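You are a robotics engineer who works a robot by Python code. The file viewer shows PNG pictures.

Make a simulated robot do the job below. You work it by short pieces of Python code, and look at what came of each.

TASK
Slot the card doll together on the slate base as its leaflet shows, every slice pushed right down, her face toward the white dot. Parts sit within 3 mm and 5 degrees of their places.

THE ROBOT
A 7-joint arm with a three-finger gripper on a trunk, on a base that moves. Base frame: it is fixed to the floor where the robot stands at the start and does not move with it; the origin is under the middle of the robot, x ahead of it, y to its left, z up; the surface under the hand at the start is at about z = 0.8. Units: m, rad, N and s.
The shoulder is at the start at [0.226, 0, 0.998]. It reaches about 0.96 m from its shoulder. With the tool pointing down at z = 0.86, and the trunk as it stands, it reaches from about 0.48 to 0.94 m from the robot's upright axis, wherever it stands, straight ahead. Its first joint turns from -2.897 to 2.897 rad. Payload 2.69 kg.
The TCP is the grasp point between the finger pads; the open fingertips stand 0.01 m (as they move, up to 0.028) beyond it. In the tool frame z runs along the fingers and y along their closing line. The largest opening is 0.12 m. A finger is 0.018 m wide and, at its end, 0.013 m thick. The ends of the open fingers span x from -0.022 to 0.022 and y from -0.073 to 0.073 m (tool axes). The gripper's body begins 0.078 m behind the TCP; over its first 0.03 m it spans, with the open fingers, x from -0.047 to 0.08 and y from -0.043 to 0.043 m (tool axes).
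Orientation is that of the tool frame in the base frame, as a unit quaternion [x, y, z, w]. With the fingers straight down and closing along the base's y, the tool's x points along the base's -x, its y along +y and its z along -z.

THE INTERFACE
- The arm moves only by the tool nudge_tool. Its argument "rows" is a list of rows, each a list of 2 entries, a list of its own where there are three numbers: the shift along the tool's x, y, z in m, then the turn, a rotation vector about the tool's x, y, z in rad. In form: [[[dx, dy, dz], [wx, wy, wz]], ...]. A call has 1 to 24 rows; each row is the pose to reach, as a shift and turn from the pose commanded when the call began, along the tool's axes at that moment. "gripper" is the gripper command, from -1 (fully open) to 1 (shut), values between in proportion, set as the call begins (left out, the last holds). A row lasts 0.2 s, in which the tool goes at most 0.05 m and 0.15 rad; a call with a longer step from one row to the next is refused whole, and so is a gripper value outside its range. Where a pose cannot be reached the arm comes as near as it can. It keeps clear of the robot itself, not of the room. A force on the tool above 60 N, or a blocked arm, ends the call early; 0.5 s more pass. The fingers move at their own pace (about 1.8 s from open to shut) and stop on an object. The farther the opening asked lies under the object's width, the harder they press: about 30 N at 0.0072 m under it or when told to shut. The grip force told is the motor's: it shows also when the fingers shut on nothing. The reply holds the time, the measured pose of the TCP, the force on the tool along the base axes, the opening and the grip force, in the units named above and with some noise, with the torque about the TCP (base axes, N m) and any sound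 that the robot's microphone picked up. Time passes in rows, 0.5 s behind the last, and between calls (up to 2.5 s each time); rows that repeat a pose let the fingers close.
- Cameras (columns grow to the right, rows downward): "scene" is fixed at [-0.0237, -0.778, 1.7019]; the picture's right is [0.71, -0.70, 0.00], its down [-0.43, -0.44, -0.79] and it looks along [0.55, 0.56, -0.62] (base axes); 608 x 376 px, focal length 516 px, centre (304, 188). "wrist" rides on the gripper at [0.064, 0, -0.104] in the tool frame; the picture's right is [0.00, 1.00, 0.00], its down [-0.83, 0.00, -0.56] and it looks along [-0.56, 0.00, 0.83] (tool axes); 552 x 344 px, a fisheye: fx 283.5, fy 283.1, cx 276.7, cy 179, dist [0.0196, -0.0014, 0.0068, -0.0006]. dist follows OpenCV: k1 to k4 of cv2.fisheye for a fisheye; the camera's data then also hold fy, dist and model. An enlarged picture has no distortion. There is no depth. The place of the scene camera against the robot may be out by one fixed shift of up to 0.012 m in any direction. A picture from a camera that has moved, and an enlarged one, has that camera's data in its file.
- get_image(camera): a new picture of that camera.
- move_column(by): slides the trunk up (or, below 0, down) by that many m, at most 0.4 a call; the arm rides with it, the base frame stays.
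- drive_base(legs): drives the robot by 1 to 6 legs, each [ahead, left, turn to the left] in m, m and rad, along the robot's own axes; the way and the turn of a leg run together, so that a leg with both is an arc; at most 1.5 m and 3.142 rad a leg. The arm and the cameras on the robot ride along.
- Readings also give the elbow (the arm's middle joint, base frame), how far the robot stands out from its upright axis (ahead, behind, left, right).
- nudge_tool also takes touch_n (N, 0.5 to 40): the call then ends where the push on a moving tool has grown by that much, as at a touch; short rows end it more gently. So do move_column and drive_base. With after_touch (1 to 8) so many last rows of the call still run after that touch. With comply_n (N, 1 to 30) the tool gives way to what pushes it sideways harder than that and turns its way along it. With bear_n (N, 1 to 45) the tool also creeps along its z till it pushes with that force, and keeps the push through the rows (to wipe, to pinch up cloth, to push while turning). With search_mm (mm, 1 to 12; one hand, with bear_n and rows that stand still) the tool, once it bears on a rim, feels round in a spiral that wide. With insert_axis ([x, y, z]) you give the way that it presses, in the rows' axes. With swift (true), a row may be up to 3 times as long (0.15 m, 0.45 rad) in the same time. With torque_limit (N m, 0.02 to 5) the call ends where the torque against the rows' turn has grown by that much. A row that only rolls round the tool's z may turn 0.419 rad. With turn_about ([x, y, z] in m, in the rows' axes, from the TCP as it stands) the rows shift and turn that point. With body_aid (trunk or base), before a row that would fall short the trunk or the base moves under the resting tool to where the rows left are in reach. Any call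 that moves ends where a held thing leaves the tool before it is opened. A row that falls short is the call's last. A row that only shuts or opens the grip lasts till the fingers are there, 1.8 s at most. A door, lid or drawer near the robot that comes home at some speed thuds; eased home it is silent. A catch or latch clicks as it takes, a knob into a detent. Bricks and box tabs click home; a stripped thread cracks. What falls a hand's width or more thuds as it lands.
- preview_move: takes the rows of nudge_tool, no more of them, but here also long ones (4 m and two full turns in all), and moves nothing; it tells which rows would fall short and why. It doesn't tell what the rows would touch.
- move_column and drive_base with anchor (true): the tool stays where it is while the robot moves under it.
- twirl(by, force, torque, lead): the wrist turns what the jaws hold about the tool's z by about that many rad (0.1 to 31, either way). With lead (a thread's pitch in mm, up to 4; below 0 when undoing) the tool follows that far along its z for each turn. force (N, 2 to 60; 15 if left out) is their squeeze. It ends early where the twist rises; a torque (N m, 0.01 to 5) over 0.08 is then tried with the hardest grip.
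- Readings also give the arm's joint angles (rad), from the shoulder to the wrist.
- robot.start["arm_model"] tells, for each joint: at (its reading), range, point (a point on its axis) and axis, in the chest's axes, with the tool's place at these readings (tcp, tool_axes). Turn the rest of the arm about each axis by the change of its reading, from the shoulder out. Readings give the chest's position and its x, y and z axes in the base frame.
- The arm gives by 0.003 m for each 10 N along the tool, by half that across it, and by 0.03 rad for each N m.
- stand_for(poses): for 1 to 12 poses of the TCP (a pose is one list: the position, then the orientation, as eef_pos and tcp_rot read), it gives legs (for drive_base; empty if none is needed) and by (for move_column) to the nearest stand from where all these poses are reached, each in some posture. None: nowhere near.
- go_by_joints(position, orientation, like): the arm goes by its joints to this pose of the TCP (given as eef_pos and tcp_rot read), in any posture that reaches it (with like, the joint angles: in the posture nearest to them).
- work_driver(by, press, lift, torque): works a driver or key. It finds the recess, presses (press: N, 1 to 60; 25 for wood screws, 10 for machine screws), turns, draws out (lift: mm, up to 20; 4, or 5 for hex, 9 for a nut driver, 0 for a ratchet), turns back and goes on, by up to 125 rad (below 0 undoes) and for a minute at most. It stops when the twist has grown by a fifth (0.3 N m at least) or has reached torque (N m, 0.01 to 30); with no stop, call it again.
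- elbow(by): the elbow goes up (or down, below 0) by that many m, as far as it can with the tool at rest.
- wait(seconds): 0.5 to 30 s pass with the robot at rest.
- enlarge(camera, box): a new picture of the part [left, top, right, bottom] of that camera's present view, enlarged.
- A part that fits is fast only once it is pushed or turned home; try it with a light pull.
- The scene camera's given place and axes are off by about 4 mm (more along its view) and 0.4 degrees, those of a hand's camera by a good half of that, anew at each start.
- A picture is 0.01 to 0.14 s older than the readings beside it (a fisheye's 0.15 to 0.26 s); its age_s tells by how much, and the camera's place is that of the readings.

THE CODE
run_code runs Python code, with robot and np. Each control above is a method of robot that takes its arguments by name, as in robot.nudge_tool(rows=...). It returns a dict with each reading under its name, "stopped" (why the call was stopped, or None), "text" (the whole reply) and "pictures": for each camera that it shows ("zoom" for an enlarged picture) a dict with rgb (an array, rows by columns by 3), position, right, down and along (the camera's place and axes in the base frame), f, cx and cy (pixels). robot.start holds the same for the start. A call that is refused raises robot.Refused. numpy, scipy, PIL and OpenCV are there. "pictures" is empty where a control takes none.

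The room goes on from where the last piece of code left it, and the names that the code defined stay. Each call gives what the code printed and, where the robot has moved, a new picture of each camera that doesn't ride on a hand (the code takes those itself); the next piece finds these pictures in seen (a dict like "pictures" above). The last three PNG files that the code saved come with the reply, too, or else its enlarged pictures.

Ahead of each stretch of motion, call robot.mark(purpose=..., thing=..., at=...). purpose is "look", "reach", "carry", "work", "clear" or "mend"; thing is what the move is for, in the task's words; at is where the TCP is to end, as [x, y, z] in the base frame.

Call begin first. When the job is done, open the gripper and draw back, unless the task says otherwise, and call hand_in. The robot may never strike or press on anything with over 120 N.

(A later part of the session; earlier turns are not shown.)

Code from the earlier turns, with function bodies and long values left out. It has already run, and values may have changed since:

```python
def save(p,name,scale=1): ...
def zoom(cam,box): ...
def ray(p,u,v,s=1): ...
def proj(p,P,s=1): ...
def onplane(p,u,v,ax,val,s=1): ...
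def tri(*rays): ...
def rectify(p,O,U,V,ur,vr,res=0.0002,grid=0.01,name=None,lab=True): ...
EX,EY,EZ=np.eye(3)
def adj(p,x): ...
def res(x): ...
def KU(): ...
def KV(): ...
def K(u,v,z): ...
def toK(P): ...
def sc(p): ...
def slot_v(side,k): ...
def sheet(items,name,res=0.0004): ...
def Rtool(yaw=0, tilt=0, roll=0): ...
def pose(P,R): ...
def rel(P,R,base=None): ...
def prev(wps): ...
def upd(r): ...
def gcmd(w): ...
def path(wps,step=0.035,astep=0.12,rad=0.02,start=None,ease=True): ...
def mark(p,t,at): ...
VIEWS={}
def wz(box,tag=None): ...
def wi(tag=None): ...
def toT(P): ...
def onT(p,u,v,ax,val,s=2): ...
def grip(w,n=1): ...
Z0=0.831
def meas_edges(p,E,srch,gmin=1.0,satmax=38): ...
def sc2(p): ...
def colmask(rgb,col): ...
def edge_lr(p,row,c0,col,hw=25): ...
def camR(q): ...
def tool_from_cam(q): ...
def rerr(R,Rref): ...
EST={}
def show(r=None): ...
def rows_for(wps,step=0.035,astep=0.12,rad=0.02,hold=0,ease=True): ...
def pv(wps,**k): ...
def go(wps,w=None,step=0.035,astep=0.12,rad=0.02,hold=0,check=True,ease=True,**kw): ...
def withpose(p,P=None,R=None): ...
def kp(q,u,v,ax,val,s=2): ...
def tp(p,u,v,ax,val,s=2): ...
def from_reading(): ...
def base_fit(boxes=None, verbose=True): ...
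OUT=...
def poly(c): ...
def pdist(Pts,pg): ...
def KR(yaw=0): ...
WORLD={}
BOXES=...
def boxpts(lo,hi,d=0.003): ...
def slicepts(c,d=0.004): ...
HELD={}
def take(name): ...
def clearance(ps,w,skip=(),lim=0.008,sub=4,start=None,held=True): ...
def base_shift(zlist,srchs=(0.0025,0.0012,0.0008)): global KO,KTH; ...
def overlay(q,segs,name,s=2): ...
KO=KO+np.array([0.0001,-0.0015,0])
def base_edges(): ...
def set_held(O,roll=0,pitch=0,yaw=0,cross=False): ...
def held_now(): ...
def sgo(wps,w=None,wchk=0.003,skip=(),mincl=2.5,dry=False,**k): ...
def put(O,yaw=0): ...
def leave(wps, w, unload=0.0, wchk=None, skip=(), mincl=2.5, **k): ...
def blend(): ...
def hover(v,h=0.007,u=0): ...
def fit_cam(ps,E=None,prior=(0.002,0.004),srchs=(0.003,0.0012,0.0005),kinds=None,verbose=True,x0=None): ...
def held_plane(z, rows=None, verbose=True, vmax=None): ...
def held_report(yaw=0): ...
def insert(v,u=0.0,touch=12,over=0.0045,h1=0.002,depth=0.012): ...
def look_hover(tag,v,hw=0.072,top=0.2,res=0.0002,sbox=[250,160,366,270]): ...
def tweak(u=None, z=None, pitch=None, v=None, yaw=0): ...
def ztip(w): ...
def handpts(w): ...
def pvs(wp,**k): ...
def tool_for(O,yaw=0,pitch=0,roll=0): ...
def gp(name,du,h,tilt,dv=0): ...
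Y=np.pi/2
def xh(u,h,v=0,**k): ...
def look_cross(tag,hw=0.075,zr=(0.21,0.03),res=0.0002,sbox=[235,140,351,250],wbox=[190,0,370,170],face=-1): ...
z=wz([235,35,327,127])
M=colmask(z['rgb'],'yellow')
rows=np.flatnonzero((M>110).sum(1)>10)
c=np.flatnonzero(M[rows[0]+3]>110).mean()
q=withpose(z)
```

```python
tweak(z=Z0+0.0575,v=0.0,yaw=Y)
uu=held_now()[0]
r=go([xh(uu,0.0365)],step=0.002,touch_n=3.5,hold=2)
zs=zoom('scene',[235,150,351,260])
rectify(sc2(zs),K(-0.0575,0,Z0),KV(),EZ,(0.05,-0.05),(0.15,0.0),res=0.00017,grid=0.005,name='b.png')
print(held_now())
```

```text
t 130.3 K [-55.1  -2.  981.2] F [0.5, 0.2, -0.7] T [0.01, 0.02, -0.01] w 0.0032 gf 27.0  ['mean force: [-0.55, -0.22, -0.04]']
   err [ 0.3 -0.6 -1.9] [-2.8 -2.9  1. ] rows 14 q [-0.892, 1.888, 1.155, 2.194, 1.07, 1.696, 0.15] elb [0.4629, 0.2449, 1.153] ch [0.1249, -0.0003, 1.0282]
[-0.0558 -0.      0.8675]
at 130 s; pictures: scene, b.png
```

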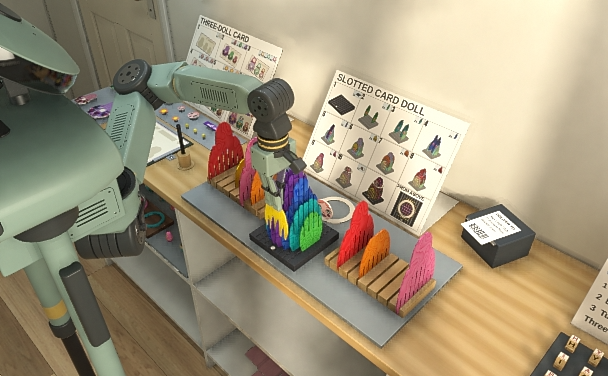

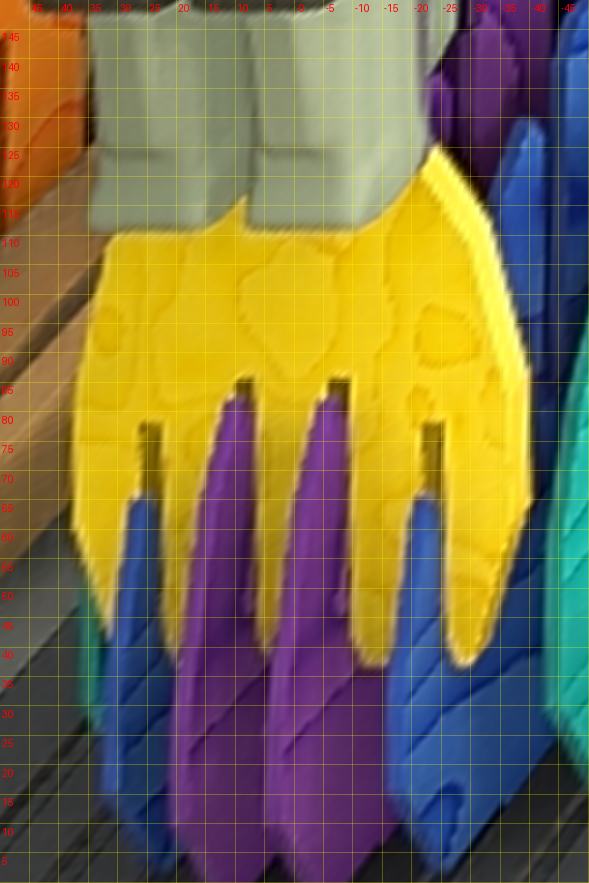

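```python
mark('clear','yellow slice',EST['P'])
grip(0.0064,n=2)
zs=zoom('scene',[235,150,351,260])
rectify(sc2(zs),K(-0.0575,0,Z0),KV(),EZ,(0.05,-0.05),(0.15,-0.01),res=0.00017,grid=0.005,name='b.png')
```

```text
t 131.1 K [-55.1  -2.  981.2] F [0.3, 0.6, 0.1] T [0.01, 0.01, 0.01] w 0.0059 gf 0.0  ['mean force: [-0.05, 0.07, 0.28]']
at 131 s; pictures: scene, b.png
```

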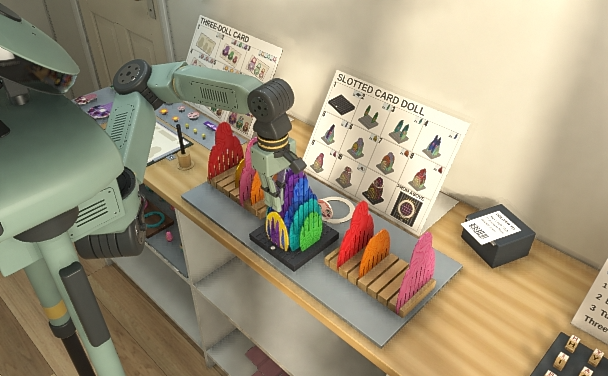

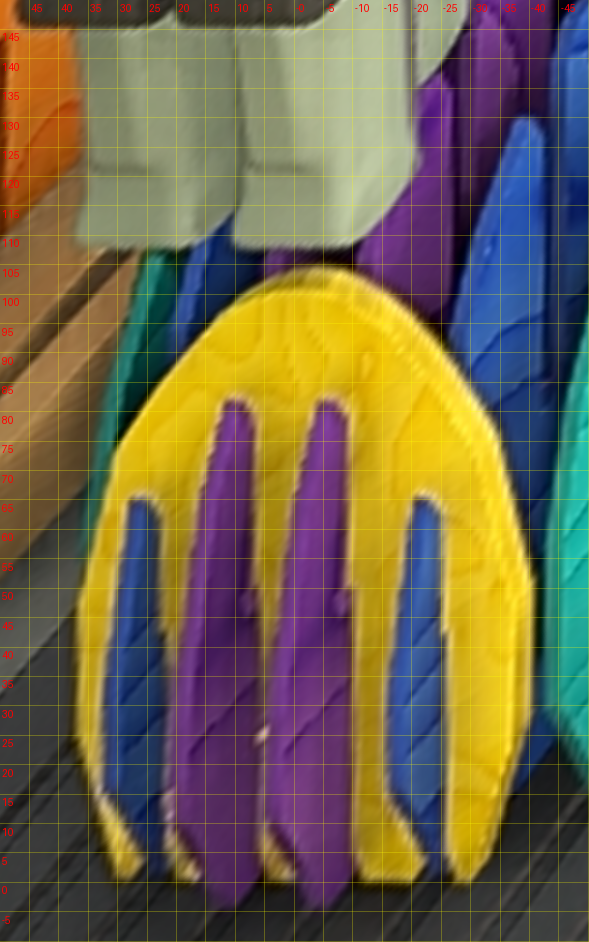

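```python
put(K(-0.056,0,Z0),Y)
G,Rg=gp('yellowL',0,0.089,0)
mark('reach','yellow slice',G)
P0=EST['P']
r=sgo([(P0+0.03*EZ-0.012*KU(),EST['R'],0.015),(K(-0.06,0.06,1.065),Rtool(Y*0.7),0.03),(K(0.02,0.22,1.06),Rtool(0.1),0.03),(G+0.055*EZ,Rg)],wchk=0.0064,step=0.03,astep=0.14,hold=3,mincl=0.3)
if r:
    blend()
    z=wz([190,0,370,170],'y2a'); save(z,'a.png',2)
```

```text
clear {('finger', 'purpleL'): (2.4, 0.2), ('finger', 'purpleR'): (2.4, 0.2), ('link', 'purpleL'): (4.8, 0.2), ('link', 'purpleR'): (4.8, 0.2)} rows 16
t 135.0 K [ 49.6 237.3 980.9] F [0.3, 0.2, 0.0] T [0.01, 0.0, -0.01] w 0.0059 gf 0.1  ['mean force: [0.02, -0.06, -0.22]']
   err [-0.5 -1.2  0.5] [ 2.  -0.  -1.2] rows 19 q [-1.288, 1.829, 1.267, 1.859, 1.23, 1.775, 2.482] elb [0.3543, 0.3208, 1.1309] ch [0.1254, 0.0006, 1.0289]
at 135 s; pictures: scene, a.png
```

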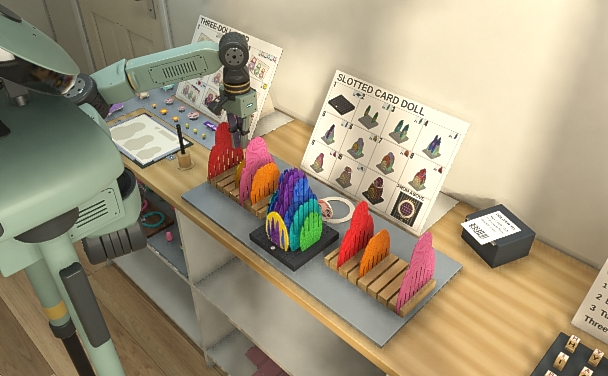

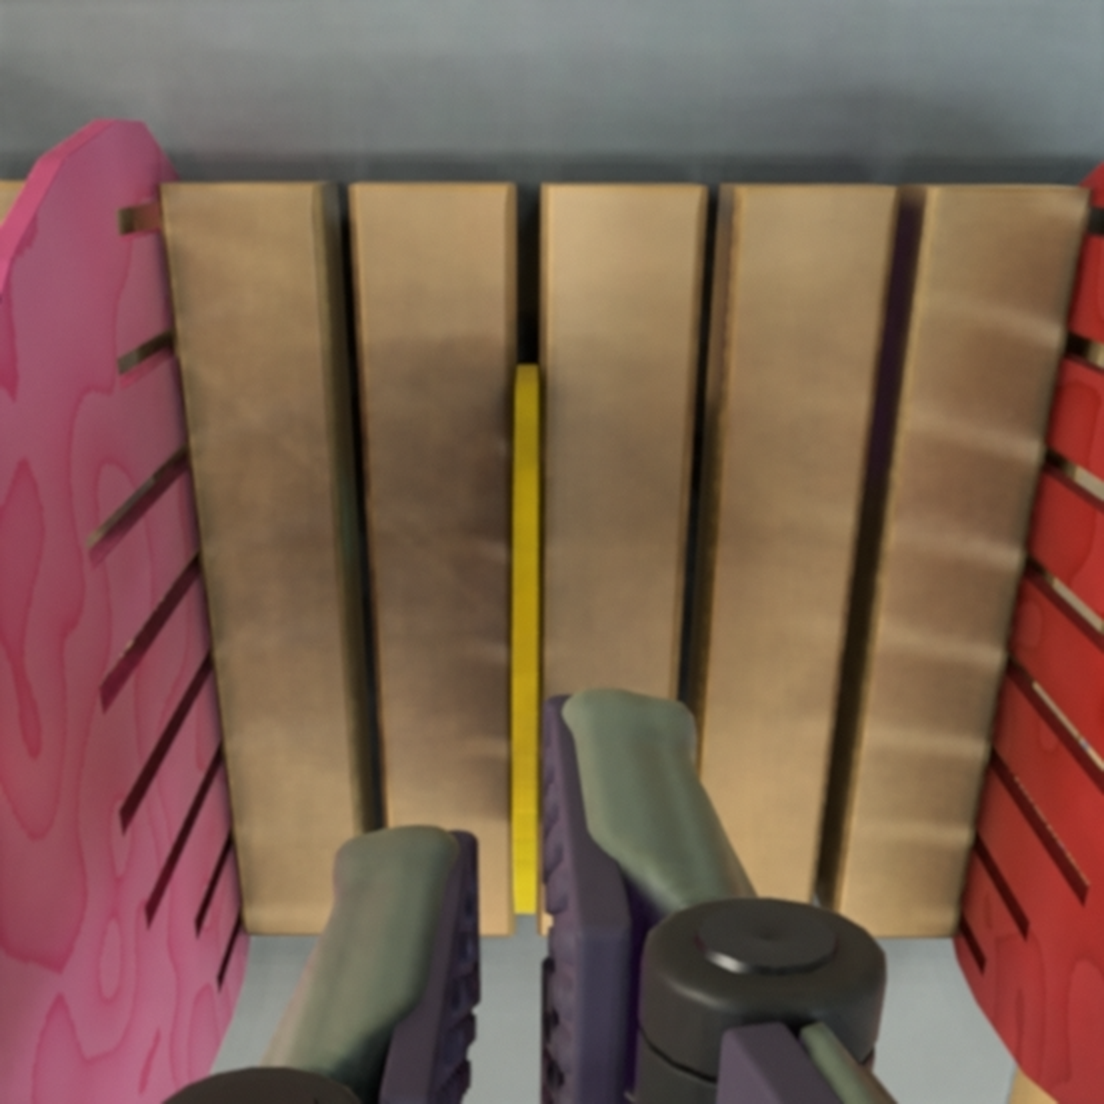

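```python
q=withpose(VIEWS['y2a']); a=kp(q,525,700,2,0.9115); f_=kp(q,528,184,2,0.833); b_=kp(q,526,936,2,0.833); n_=kp(q,527,364,2,0.838); print(toK(EST['P']),'top',a,'near',n_,'rack',f_,b_)
du=0.05-(f_[0]+b_[0])/2000; EST['P']=EST['P']+du*KU()
G1=K(0.05,a[1]/1000,0.811+0.089+0.0254)
go([(G1+0.028*EZ,Rg,0.005),(G1,Rg)],w=0.012,step=0.018,hold=1)
grip(0)
take('yellowL'); HELD['o'][1]=0; vv=toK(EST['P'])[1]
wp=[tool_for(K(0.05,vv,0.85))+(0.012,),tool_for(K(0.075,vv,1.018),0.4)+(0.025,),tool_for(K(0.08,0.12,1.018),Y*0.9)+(0.04,),xh(0.08,0.125)+(0.02,),xh(0.0615,0.098)]
mark('carry','yellow slice',xh(0.056,0.036)[0])
r=sgo(wp,step=0.028,astep=0.14,skip=[('held','rackL'),('held','mat'),('body','pinkL')],hold=4,mincl=3)
if r: look_cross('y2c',hw=0.05,zr=(0.2,0.04),res=0.00022,sbox=[265,130,381,240])
```

```text
[0.0499 0.238  0.9806] top [ 40.5 239.7 911.5] near [ 12.7 239.8 838. ] rack [-10.  239.9 833. ] [110.5 240.  833. ]
t 136.5 K [ 51.3 239.6 925.4] F [0.1, 0.2, -1.1] T [-0.01, 0.03, -0.01] w 0.012 gf 0.1  []
   err [ 1.3 -0.1  0. ] [ 2.  -0.  -1.2] rows 6 q [-1.302, 1.758, 1.351, 1.923, 1.318, 1.707, 2.468] elb [0.3489, 0.3316, 1.1018] ch [0.1254, 0.0006, 1.0289]
t 137.5 K [ 51.3 239.7 925.2] F [0.5, -0.1, -0.7] T [0.01, 0.0, 0.01] w 0.0032 gf 27.4  ['mean force: [0.08, -0.05, 0.13]']
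clear {('held', 'purpleL'): (3.1, 22.0), ('held', 'purpleR'): (3.1, 22.0), ('held', 'blueR'): (6.3, 22.0), ('held', 'blueL'): (6.3, 22.0)} rows 22
Traceback (most recent call last):
  File "code96", line 10, in <module>
    r=sgo(wp,step=0.028,astep=0.14,skip=[('held','rackL'),('held','mat'),('body','pinkL')],hold=4,mincl=3)
  File "code53", line 16, in sgo
    return go(wps,w=w,**k)
  File "code35", line 28, in go
    assert len(ps)<=24,len(ps)
           ^^^^^^^^^^^
AssertionError: 26
at 138 s; pictures: scene
```

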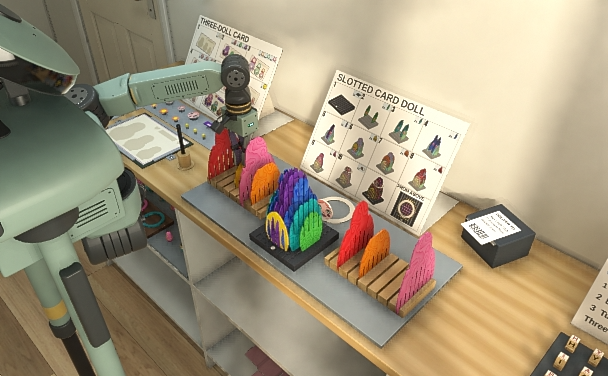

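```python
wp=[tool_for(K(0.05,vv,0.85))+(0.012,),tool_for(K(0.075,vv,1.018),0.55)+(0.025,),tool_for(K(0.08,0.12,1.018),Y*0.68)+(0.04,),xh(0.08,0.125)+(0.02,),xh(0.0615,0.098)]
r=sgo(wp,step=0.03,astep=0.14,skip=[('held','rackL'),('held','mat'),('body','pinkL')],hold=4,mincl=3)
if r: look_cross('y2c',hw=0.05,zr=(0.2,0.04),res=0.00022,sbox=[265,130,381,240])
```

```text
clear {('held', 'purpleL'): (3.1, 18.0), ('held', 'purpleR'): (3.1, 18.0), ('held', 'blueR'): (6.3, 18.0), ('held', 'blueL'): (6.3, 18.0)} rows 18
t 142.0 K [  62.4   -0.9 1043.2] F [0.6, 0.5, 0.1] T [0.0, 0.01, 0.02] w 0.0032 gf 27.7  ['mean force: [-0.13, -0.09, -0.01]']
   err [ 0.9 -0.8 -0.2] [-1.4  1.4  3.7] rows 22 q [-0.763, 2.021, 1.278, 1.731, 1.068, 1.758, 0.466] elb [0.4799, 0.1963, 1.195] ch [0.1264, 0.0003, 1.0286]
fit [-0.3  0.2 -0.   2.3 -0.3  2.2] {'ch': (18, -0.04, 0.04), 'chs': (26, -0.0, 0.06), 'fb': (12, -0.02, 0.02), 'side': (11, 0.05, 0.05)}
tool [  61.0637    0.2826 1043.5206] [ 2.3 -0.4  2.2] [  61.5001   -0.1361 1043.4   ]
held n 42 h range 28.0 83.0 x [0.   2.32 0.17] rms 0.02461005923933325 thick 3.1873519098446255
held bottom [ 61.1    0.68 929.12] rot(u,v,z) [ 2.3 -2.7  2.4]
at 142 s; pictures: scene, a.png, b.png
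```

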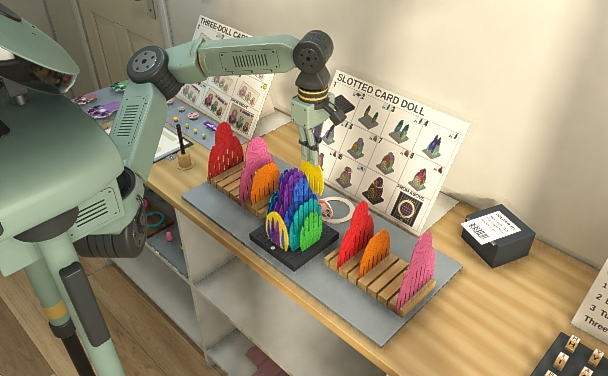

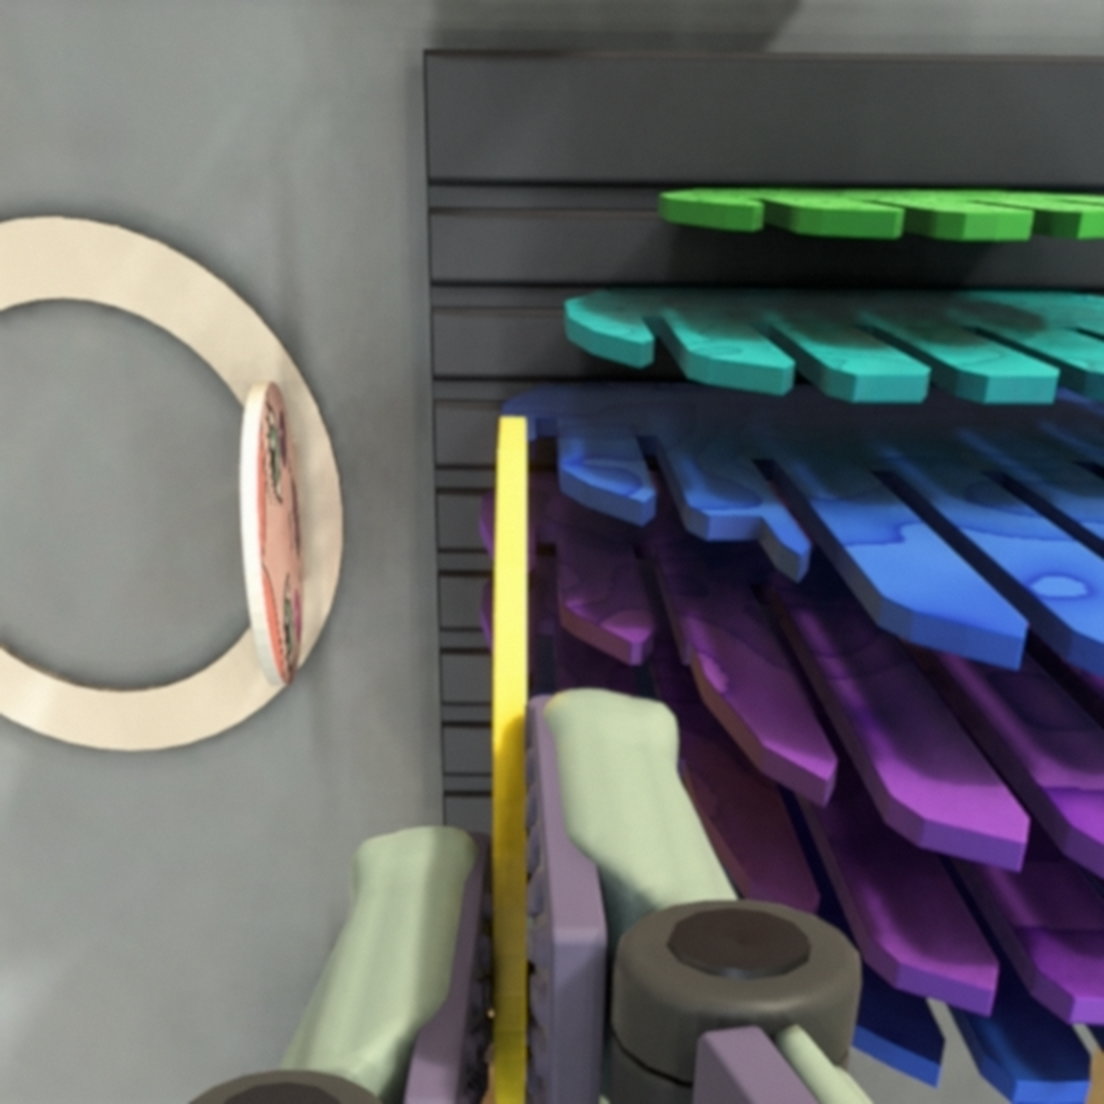

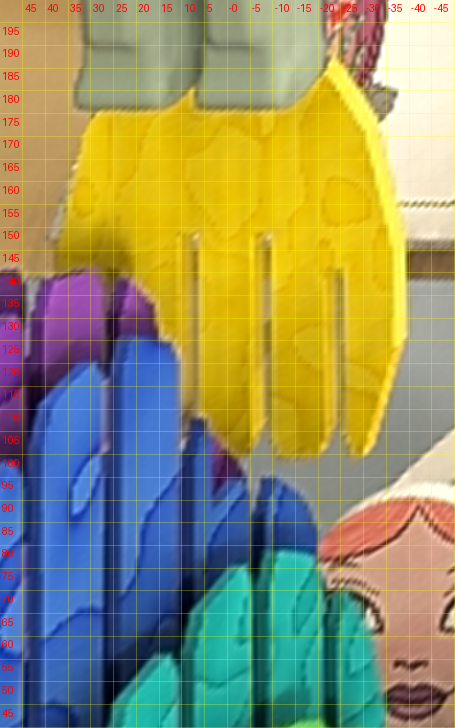

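```python
z=wz([240,35,332,127]); q=withpose(z); save(z,'a.png',2)
q=withpose(VIEWS['y2c'])
print('yellow',kp(q,512.5,417,2,0.953),'blue wall',kp(q,559,470,2,0.927),'slot',kp(q,545,420,2,0.873),'purple wall',kp(q,560,600,2,0.937))
```

```text
yellow [ 61.2 -36.7 953. ] blue wall [ 54.9 -26.4 927. ] slot [ 56.3 -25.1 873. ] purple wall [ 54.6 -11.3 937. ]
at 142 s; pictures: a.png
```

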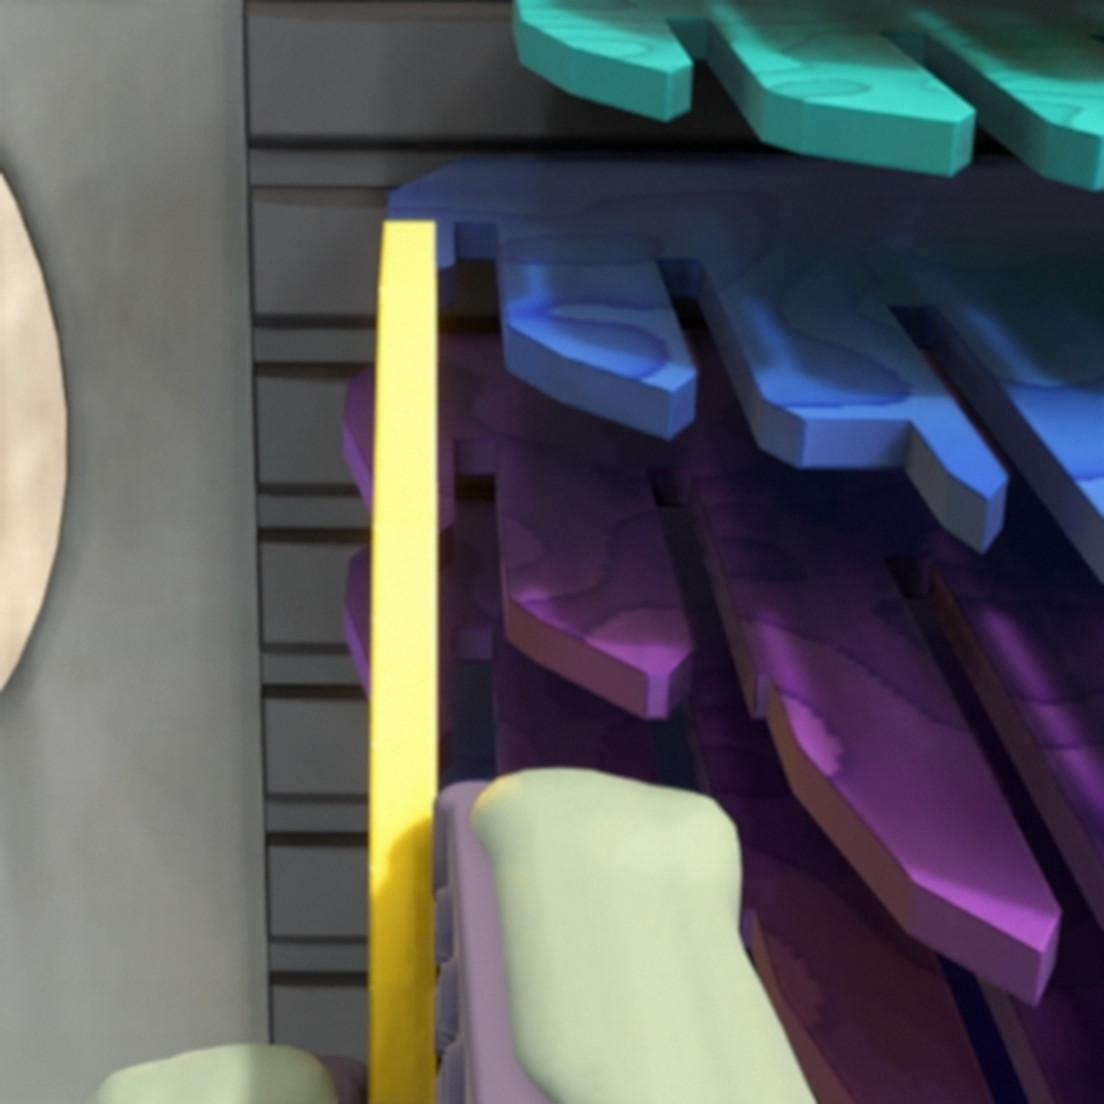

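```python
tweak(v=0.0002,z=Z0+0.0985,yaw=Y)
r=go([xh(0.0565,0.094)+(0.003,),xh(0.0563,0.0365)],step=0.005,touch_n=3.5,hold=2)
print(held_now())
z=wz([190,0,370,170]); save(z,'a.png',1)
zs=zoom('scene',[265,150,381,260]); save(zs,'b.png',1)
```

```text
t 145.4 K [ 57.4  -1.9 981.1] F [0.5, -0.1, -0.1] T [0.01, -0.01, 0.01] w 0.0032 gf 27.2  ['mean force: [0.32, 0.13, -0.61]']
   err [ 0.8 -2.2 -0.4] [-1.4 -0.9  3.9] rows 16 q [-0.784, 1.95, 1.351, 1.852, 1.143, 1.662, 0.422] elb [0.4853, 0.2072, 1.1708] ch [0.1264, 0.0003, 1.0286]
[ 0.0563 -0.      0.8675]
at 145 s; pictures: scene, a.png, b.png
```

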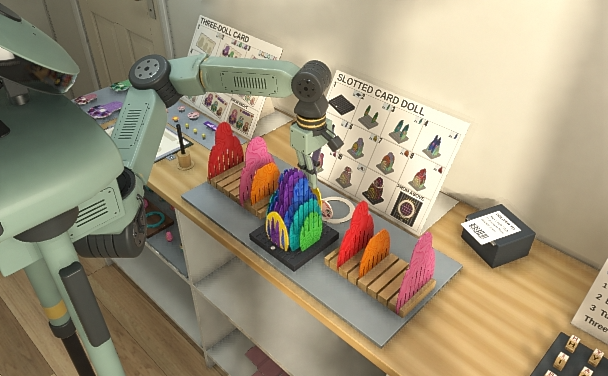

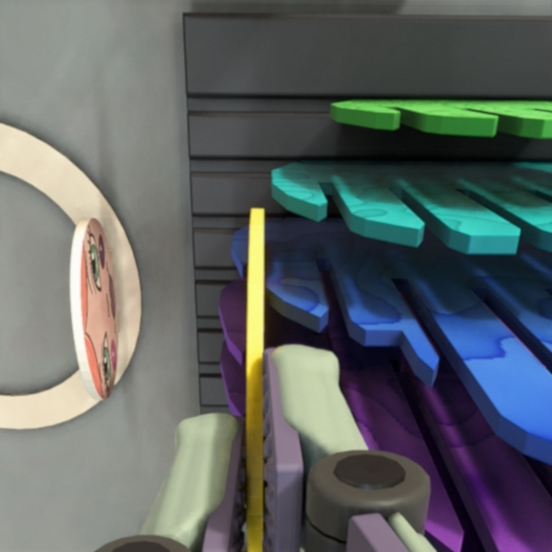

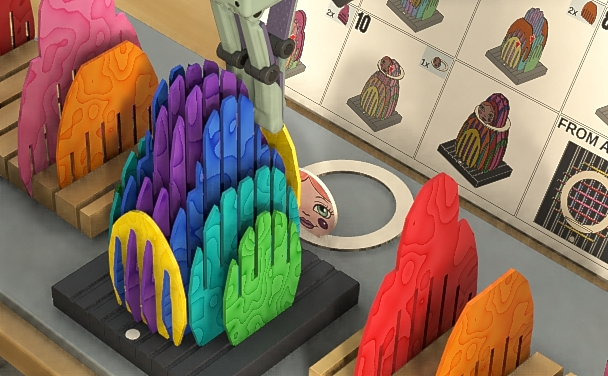

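```python
mark('clear','yellow slice',EST['P'])
grip(0.0064,n=3)
P,R=base_fit(); EST['P'],EST['R']=P,R; print(toK(P))
z=wz([235,25,327,117]); q=withpose(z); save(z,'a.png',1)
M=colmask(z['rgb'],'yellow'); rows=np.flatnonzero((M>110).sum(1)>10); c=np.flatnonzero(M[rows[0]+3]>110).mean(); print(rows[0],c,'height of the bulge corner',kp(q,c,rows[0],1,-0.0369,1))
zs=zoom('scene',[280,190,360,250]); save(zs,'b.png',2)
z=wz([120,20,300,190],'ring1'); VIEWS['ring1q']=withpose(z); save(z,'c.png',2)
```

```text
t 146.6 K [ 57.5  -1.9 981. ] F [0.1, -0.8, -0.5] T [-0.03, 0.0, 0.0] w 0.0066 gf 0.0  ['mean force: [0.1, 0.06, 0.19]']
fit [-0.6 -1.4 -0.2  6.2 -5.5  2.3] {'ch': (17, -0.04, 0.04), 'chs': (21, 0.04, 0.2), 'fb': (10, -0.04, 0.04), 'side': (12, 0.06, 0.06)}
[ 0.0564 -0.0004  0.9818]
132 239.5 height of the bulge corner [ 56.4 -36.9 852.2]
at 147 s; pictures: scene, a.png, b.png, c.png
```

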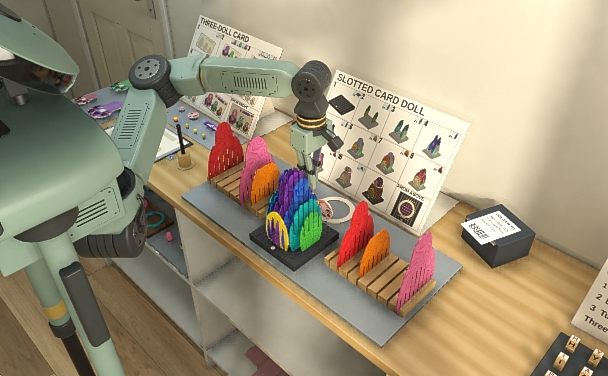

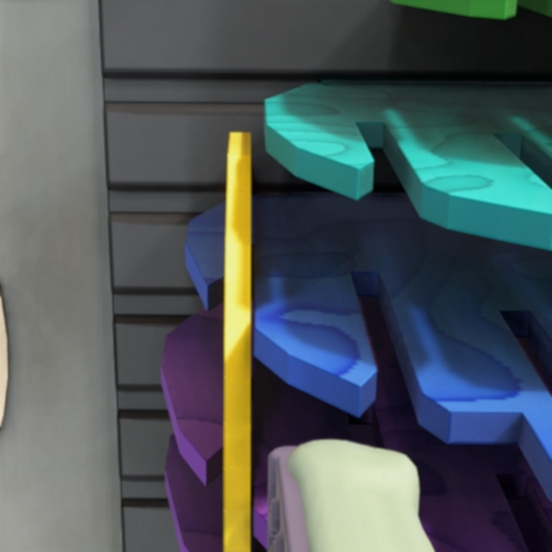

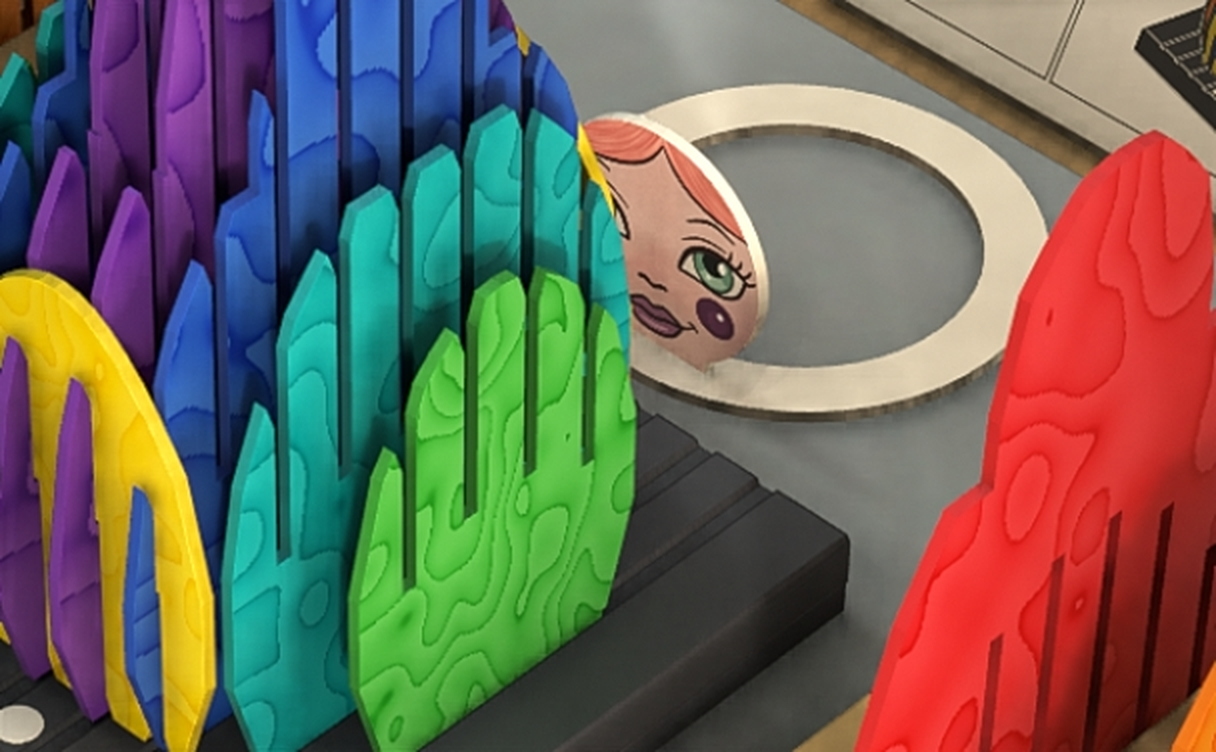

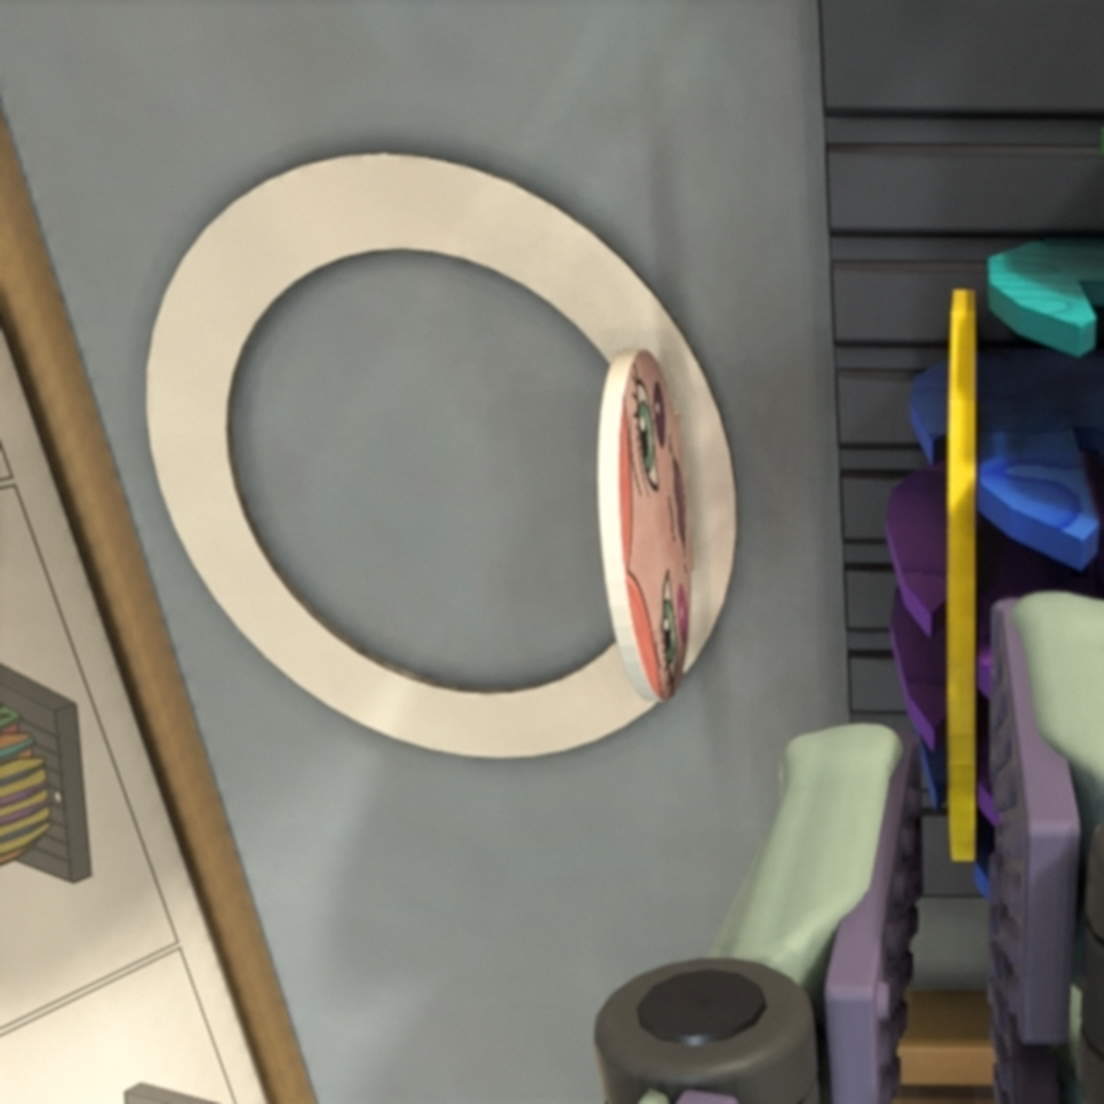

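```python
def outline_segs(name,dy=0.0015):
    c,O,R=WORLD[name]; pg=poly(c); P=[O+R@np.array([a,dy,b]) for a,b in pg]; return [(P[i],P[(i+1)%len(P)]) for i in range(len(P))]
put(K(0.056,0,Z0),Y)
OUT['yellow']=[(29,0),(32,6),(36.9,24),(36.9,46),(30,72),(23,84),(15,94.5),(7,99.5),(1,100.5)]
zs=zoom('scene',[295,180,335,215]); overlay(sc2(zs),outline_segs('yellowL'),'a.png',s=1)
rectify(VIEWS['ring1q'],K(0,0,0.814),KV(),KU(),(-0.065,0.065),(0.08,0.21),res=0.00018,grid=0.005,name='b.png')
# leaflet corners: scene vs wrist
s0=sc2(robot.start['pictures']['scene'])
print('leaflet foot',kp(VIEWS['ring1q'],0,440,2,0.803),kp(VIEWS['ring1q'],275,1100,2,0.803))
print('leaflet foot scene',kp(s0,299.5,166,2,0.803,1),kp(s0,417,240,2,0.803,1))
a=kp(s0,299.5,166,2,0.803,1); print('top-left',kp(s0,335,70,1,a[1]/1000,1))
```

```text
leaflet foot [239.4  -3.8 803. ] [229.7 153.7 803. ]
leaflet foot scene [236.5 218.3 803. ] [ 216.  -213.6  803. ]
top-left [ 381.6  218.3 1060.6]
at 147 s; pictures: a.png, b.png
```

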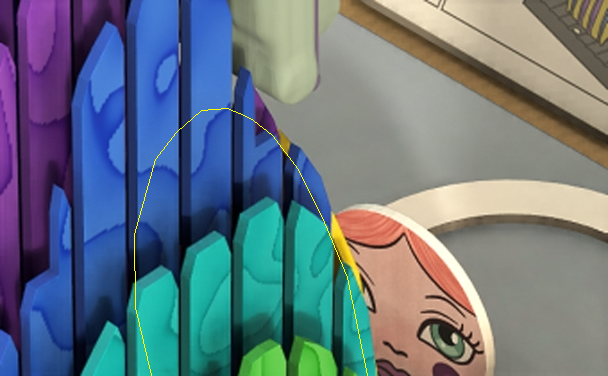

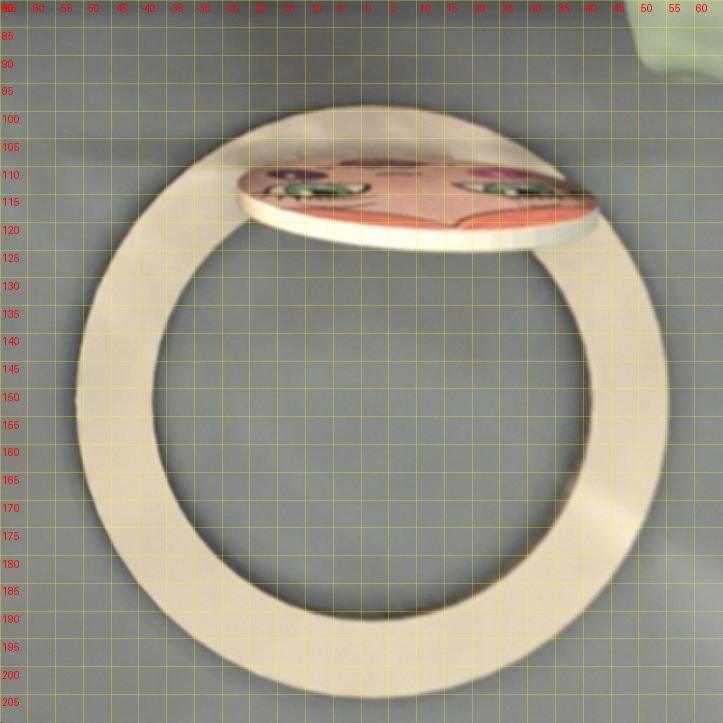

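```python
BOXES.pop('leaflet'); BOXES.update(lf1=((0.215,-0.6,0.8),(0.4,0.6,0.87)),lf2=((0.25,-0.6,0.8),(0.4,0.6,0.95)),lf3=((0.295,-0.6,0.8),(0.4,0.6,1.07)))
OUT['teal']=[(44,0),(44,12),(46.5,12),(53.5,36),(53.5,62),(50,84),(44,101),(38.5,113),(28,126),(22,132)]
OUT['orange']=[(46.5,0),(53.5,24),(53.5,50),(50,72),(44,90),(37,105),(28,115),(23,120)]
G,Rg=gp('orangeL',0.030,0.100,-0.45); zt=Rg[:,2]
mark('reach','orange slice',G)
P0=EST['P']
r=sgo([(P0+0.035*EZ+0.016*KU(),EST['R'],0.015),(K(0.105,0.08,1.03),Rtool(Y*0.45,-0.25),0.04),(G-0.06*zt,Rg)],wchk=0.0066,step=0.025,astep=0.13,hold=3,mincl=0.3)
if r:
    blend()
    z=wz([190,0,370,170],'o1a'); save(z,'a.png',2)
```

```text
clear {('finger', 'blueR'): (6.2, 0.2), ('finger', 'blueL'): (6.3, 0.2), ('finger', 'purpleL'): (3.3, 0.2), ('finger', 'purpleR'): (3.3, 0.2), ('link', 'purpleL'): (5.3, 0.2), ('link', 'purpleR'): (5.3, 0.2)} rows 16
t 150.5 K [119.3 154.3 984.7] F [-0.2, -0.2, 0.3] T [-0.01, -0.02, -0.01] w 0.0066 gf 0.1  ['mean force: [-0.16, -0.26, -0.04]']
   err [ 2.1 -0.2 -3.2] [-13.8   4.2  -3.8] rows 19 q [-0.742, 1.967, 1.658, 1.236, 0.922, 2.009, 2.585] elb [0.4989, 0.1976, 1.1661] ch [0.1264, 0.0003, 1.0285]
at 151 s; pictures: scene, a.png
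```

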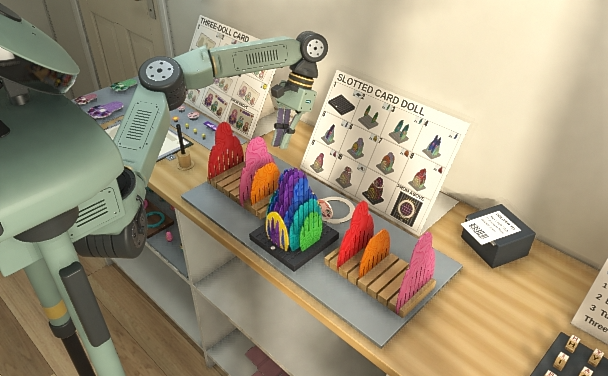

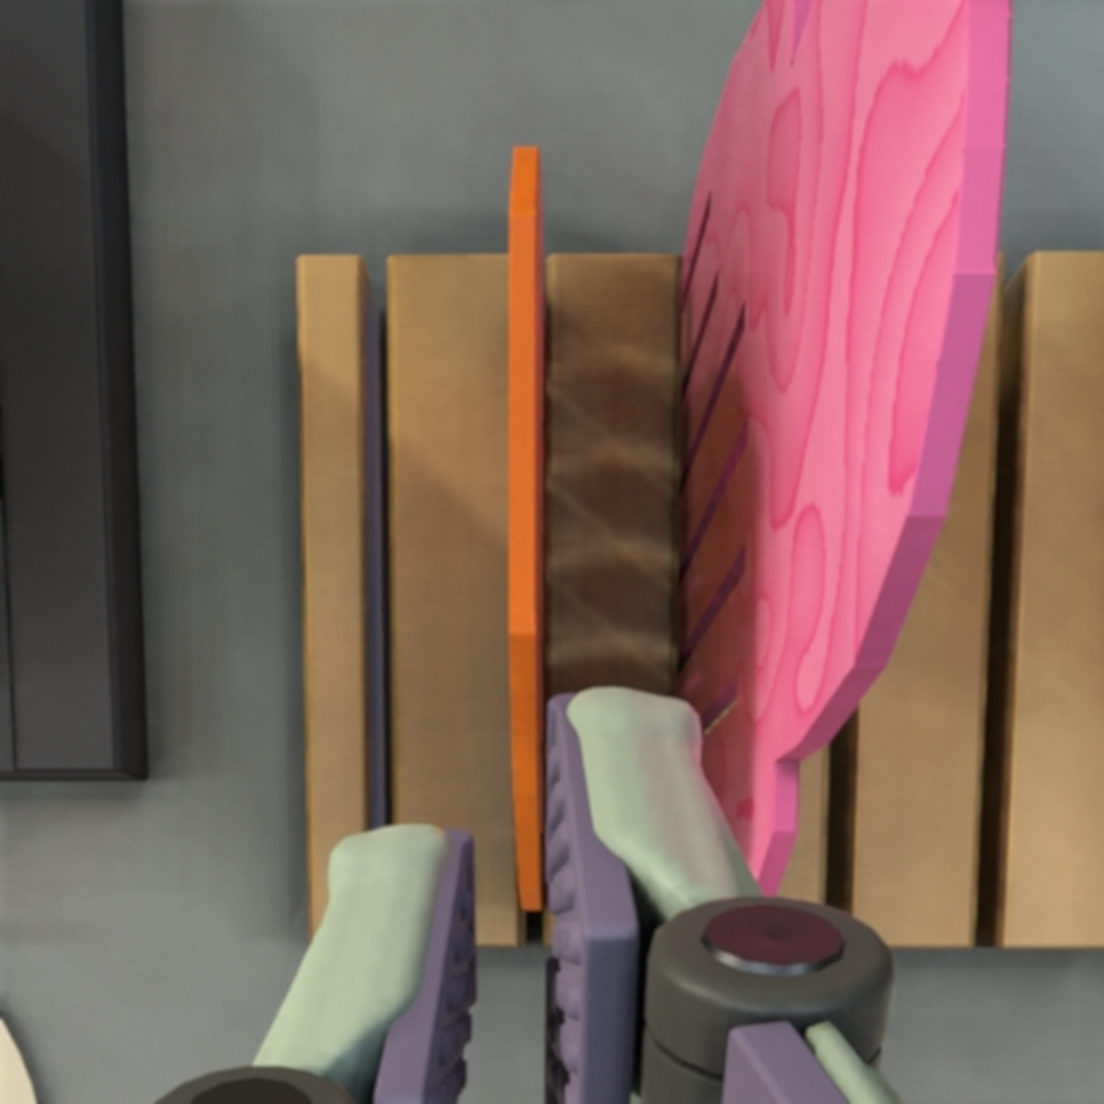

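```python
Pr,Rr=from_reading(); Pm=0.5*(Pr+EST['P'])
q=withpose(VIEWS['o1a'],Pm,Rr); a=kp(q,522,632,2,0.931); print(toK(Pm),'top corners',a,kp(q,524,212,2,0.931),'rack',kp(q,375,256,2,0.833),kp(q,535,945,2,0.833),kp(q,378,945,2,0.833),'pink',kp(q,957,272,2,0.995))
EST['P']=G-0.06*zt; EST['R']=Rg.copy()
sv=dict(EST); EST['P'],EST['R']=G,Rg; take('orangeL'); vv=toK(G)[1]
for wp in ([tool_for(K(0.05,vv,0.842))+(0.01,),tool_for(K(0.06,0.12,0.88),0.15)+(0.02,),tool_for(K(0.075,0.10,0.965),Y*0.6)+(0.03,),xh(0.07,0.138,0.03)+(0.02,),xh(0.047,0.13),xh(0.040,0.118),xh(0.04,0.045)],):
    ps,_=rows_for(wp,step=0.04,astep=0.149); print(clearance(ps,0.003,[('held','rackL'),('held','mat')]))
    EST.update(sv); print(pv([(G,Rg)]+ps))
WORLD['orangeL']=('orange',KO*0+G+Rg@HELD['o'],Rg@HELD['R']); HELD.clear()
```

```text
[0.1186 0.1544 0.9857] top corners [ 72.6 155.  931. ] [ 27.1 155.2 931. ] rack [-10.1 127.4 833. ] [110.  155.7 833. ] [110.  126.4 833. ] pink [ 60.2 187.3 995. ]
{('link', 'pinkL'): (4.9, 0.2), ('held', 'purpleL'): (-1.5, 13.8), ('held', 'purpleR'): (-1.5, 13.8), ('held', 'blueR'): (-1.5, 13.8), ('held', 'blueL'): (-1.5, 13.8), ('held', 'tealL'): (-1.2, 15.2), ('held', 'tealR'): (-1.2, 14.4), ('finger', 'purpleL'): (0.7, 15.2), ('finger', 'blueL'): (-1.2, 15.8), ('held', 'greenR'): (6.2, 16.0), ('held', 'greenL'): (6.2, 16.0)}
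every row is in reach
at 151 s; pictures: scene
```

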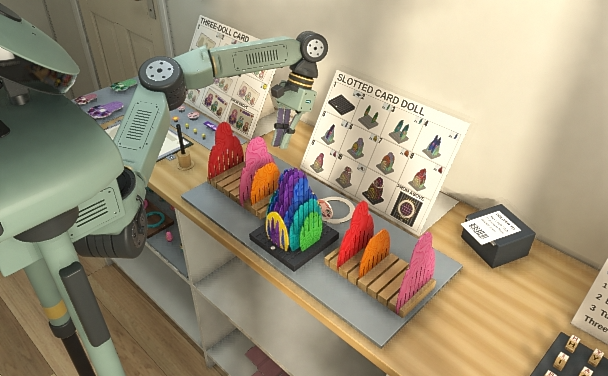

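```python
G,Rg=gp('orangeL',0.0325,0.099,-0.45,dv=0.0005)
go([(G,Rg)],w=0.011,step=0.016,hold=1)
grip(0)
z=wz([190,0,370,170],'o1b'); save(z,'c.png',1)
take('orangeL'); HELD['o'][1]=0; vv=toK(EST['P'])[1]
wp=[tool_for(K(0.05,vv,0.845))+(0.01,),tool_for(K(0.06,0.12,0.885),0.2)+(0.02,),tool_for(K(0.078,0.10,0.968),Y*0.6)+(0.03,),xh(0.072,0.138,0.03)+(0.02,),xh(0.047,0.130)]
mark('carry','orange slice',xh(0.04,0.045)[0])
r=sgo(wp,step=0.025,astep=0.13,skip=[('held','rackL'),('held','mat')],hold=4,mincl=3)
if r: look_cross('o1c',hw=0.06,zr=(0.26,0.09),res=0.00022,sbox=[255,110,371,220])
```

```text
t 152.0 K [ 95.4 154.3 929.6] F [-0.2, 0.3, 0.1] T [0.02, -0.03, 0.0] w 0.0107 gf 0.1  []
   err [ 1.7 -0.7 -3.3] [-13.8   4.2  -3.8] rows 6 q [-0.824, 1.906, 1.667, 1.419, 0.953, 1.899, 2.52] elb [0.4826, 0.2265, 1.1425] ch [0.1264, 0.0003, 1.0285]
t 152.8 K [ 95.4 154.8 929.7] F [-1.1, 0.9, 1.7] T [0.04, 0.0, 0.02] w 0.0032 gf 26.8  ['mean force: [-0.11, 0.19, 0.2]']
clear {('link', 'pinkL'): (5.2, 0.8), ('held', 'purpleL'): (7.8, 17.0), ('held', 'purpleR'): (7.8, 17.0)} rows 17
t 157.1 K [  48.7   44.5 1080.6] F [-0.7, 0.5, -0.2] T [0.0, 0.01, 0.02] w 0.0032 gf 27.0  ['mean force: [-0.34, -0.31, 0.09]']
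   err [ 1.7  0.9 -2.3] [-12.5   3.2  -2.3] rows 21 q [-1.084, 1.906, 1.127, 1.784, 0.831, 1.545, 0.658] elb [0.4103, 0.2807, 1.1605] ch [0.1263, 0.0001, 1.0278]
fit [-0.8  0.4 -1.6 -1.9 -3.1 -4.5] {'ch': (12, 0.02, 0.04), 'chs': (9, -0.21, 0.58), 'dot': (4, 0.55, 0.55), 'fb': (12, -0.04, 0.07), 'side': (6, 0.1, 0.1)}
tool [  46.6144   43.6708 1081.2605] [-2.  -3.1 -4.5] [  46.9608   43.5481 1082.8714]
held n 32 h range 109.0 120.0 x [-1.27 13.76 -2.89] rms 0.06457002822620615 thick 3.5268929185219937
held bottom [ 48.11  -0.12 959.48] rot(u,v,z) [ -2.  -16.8  -7.4]
at 157 s; pictures: scene, c.png, a.png, b.png
```

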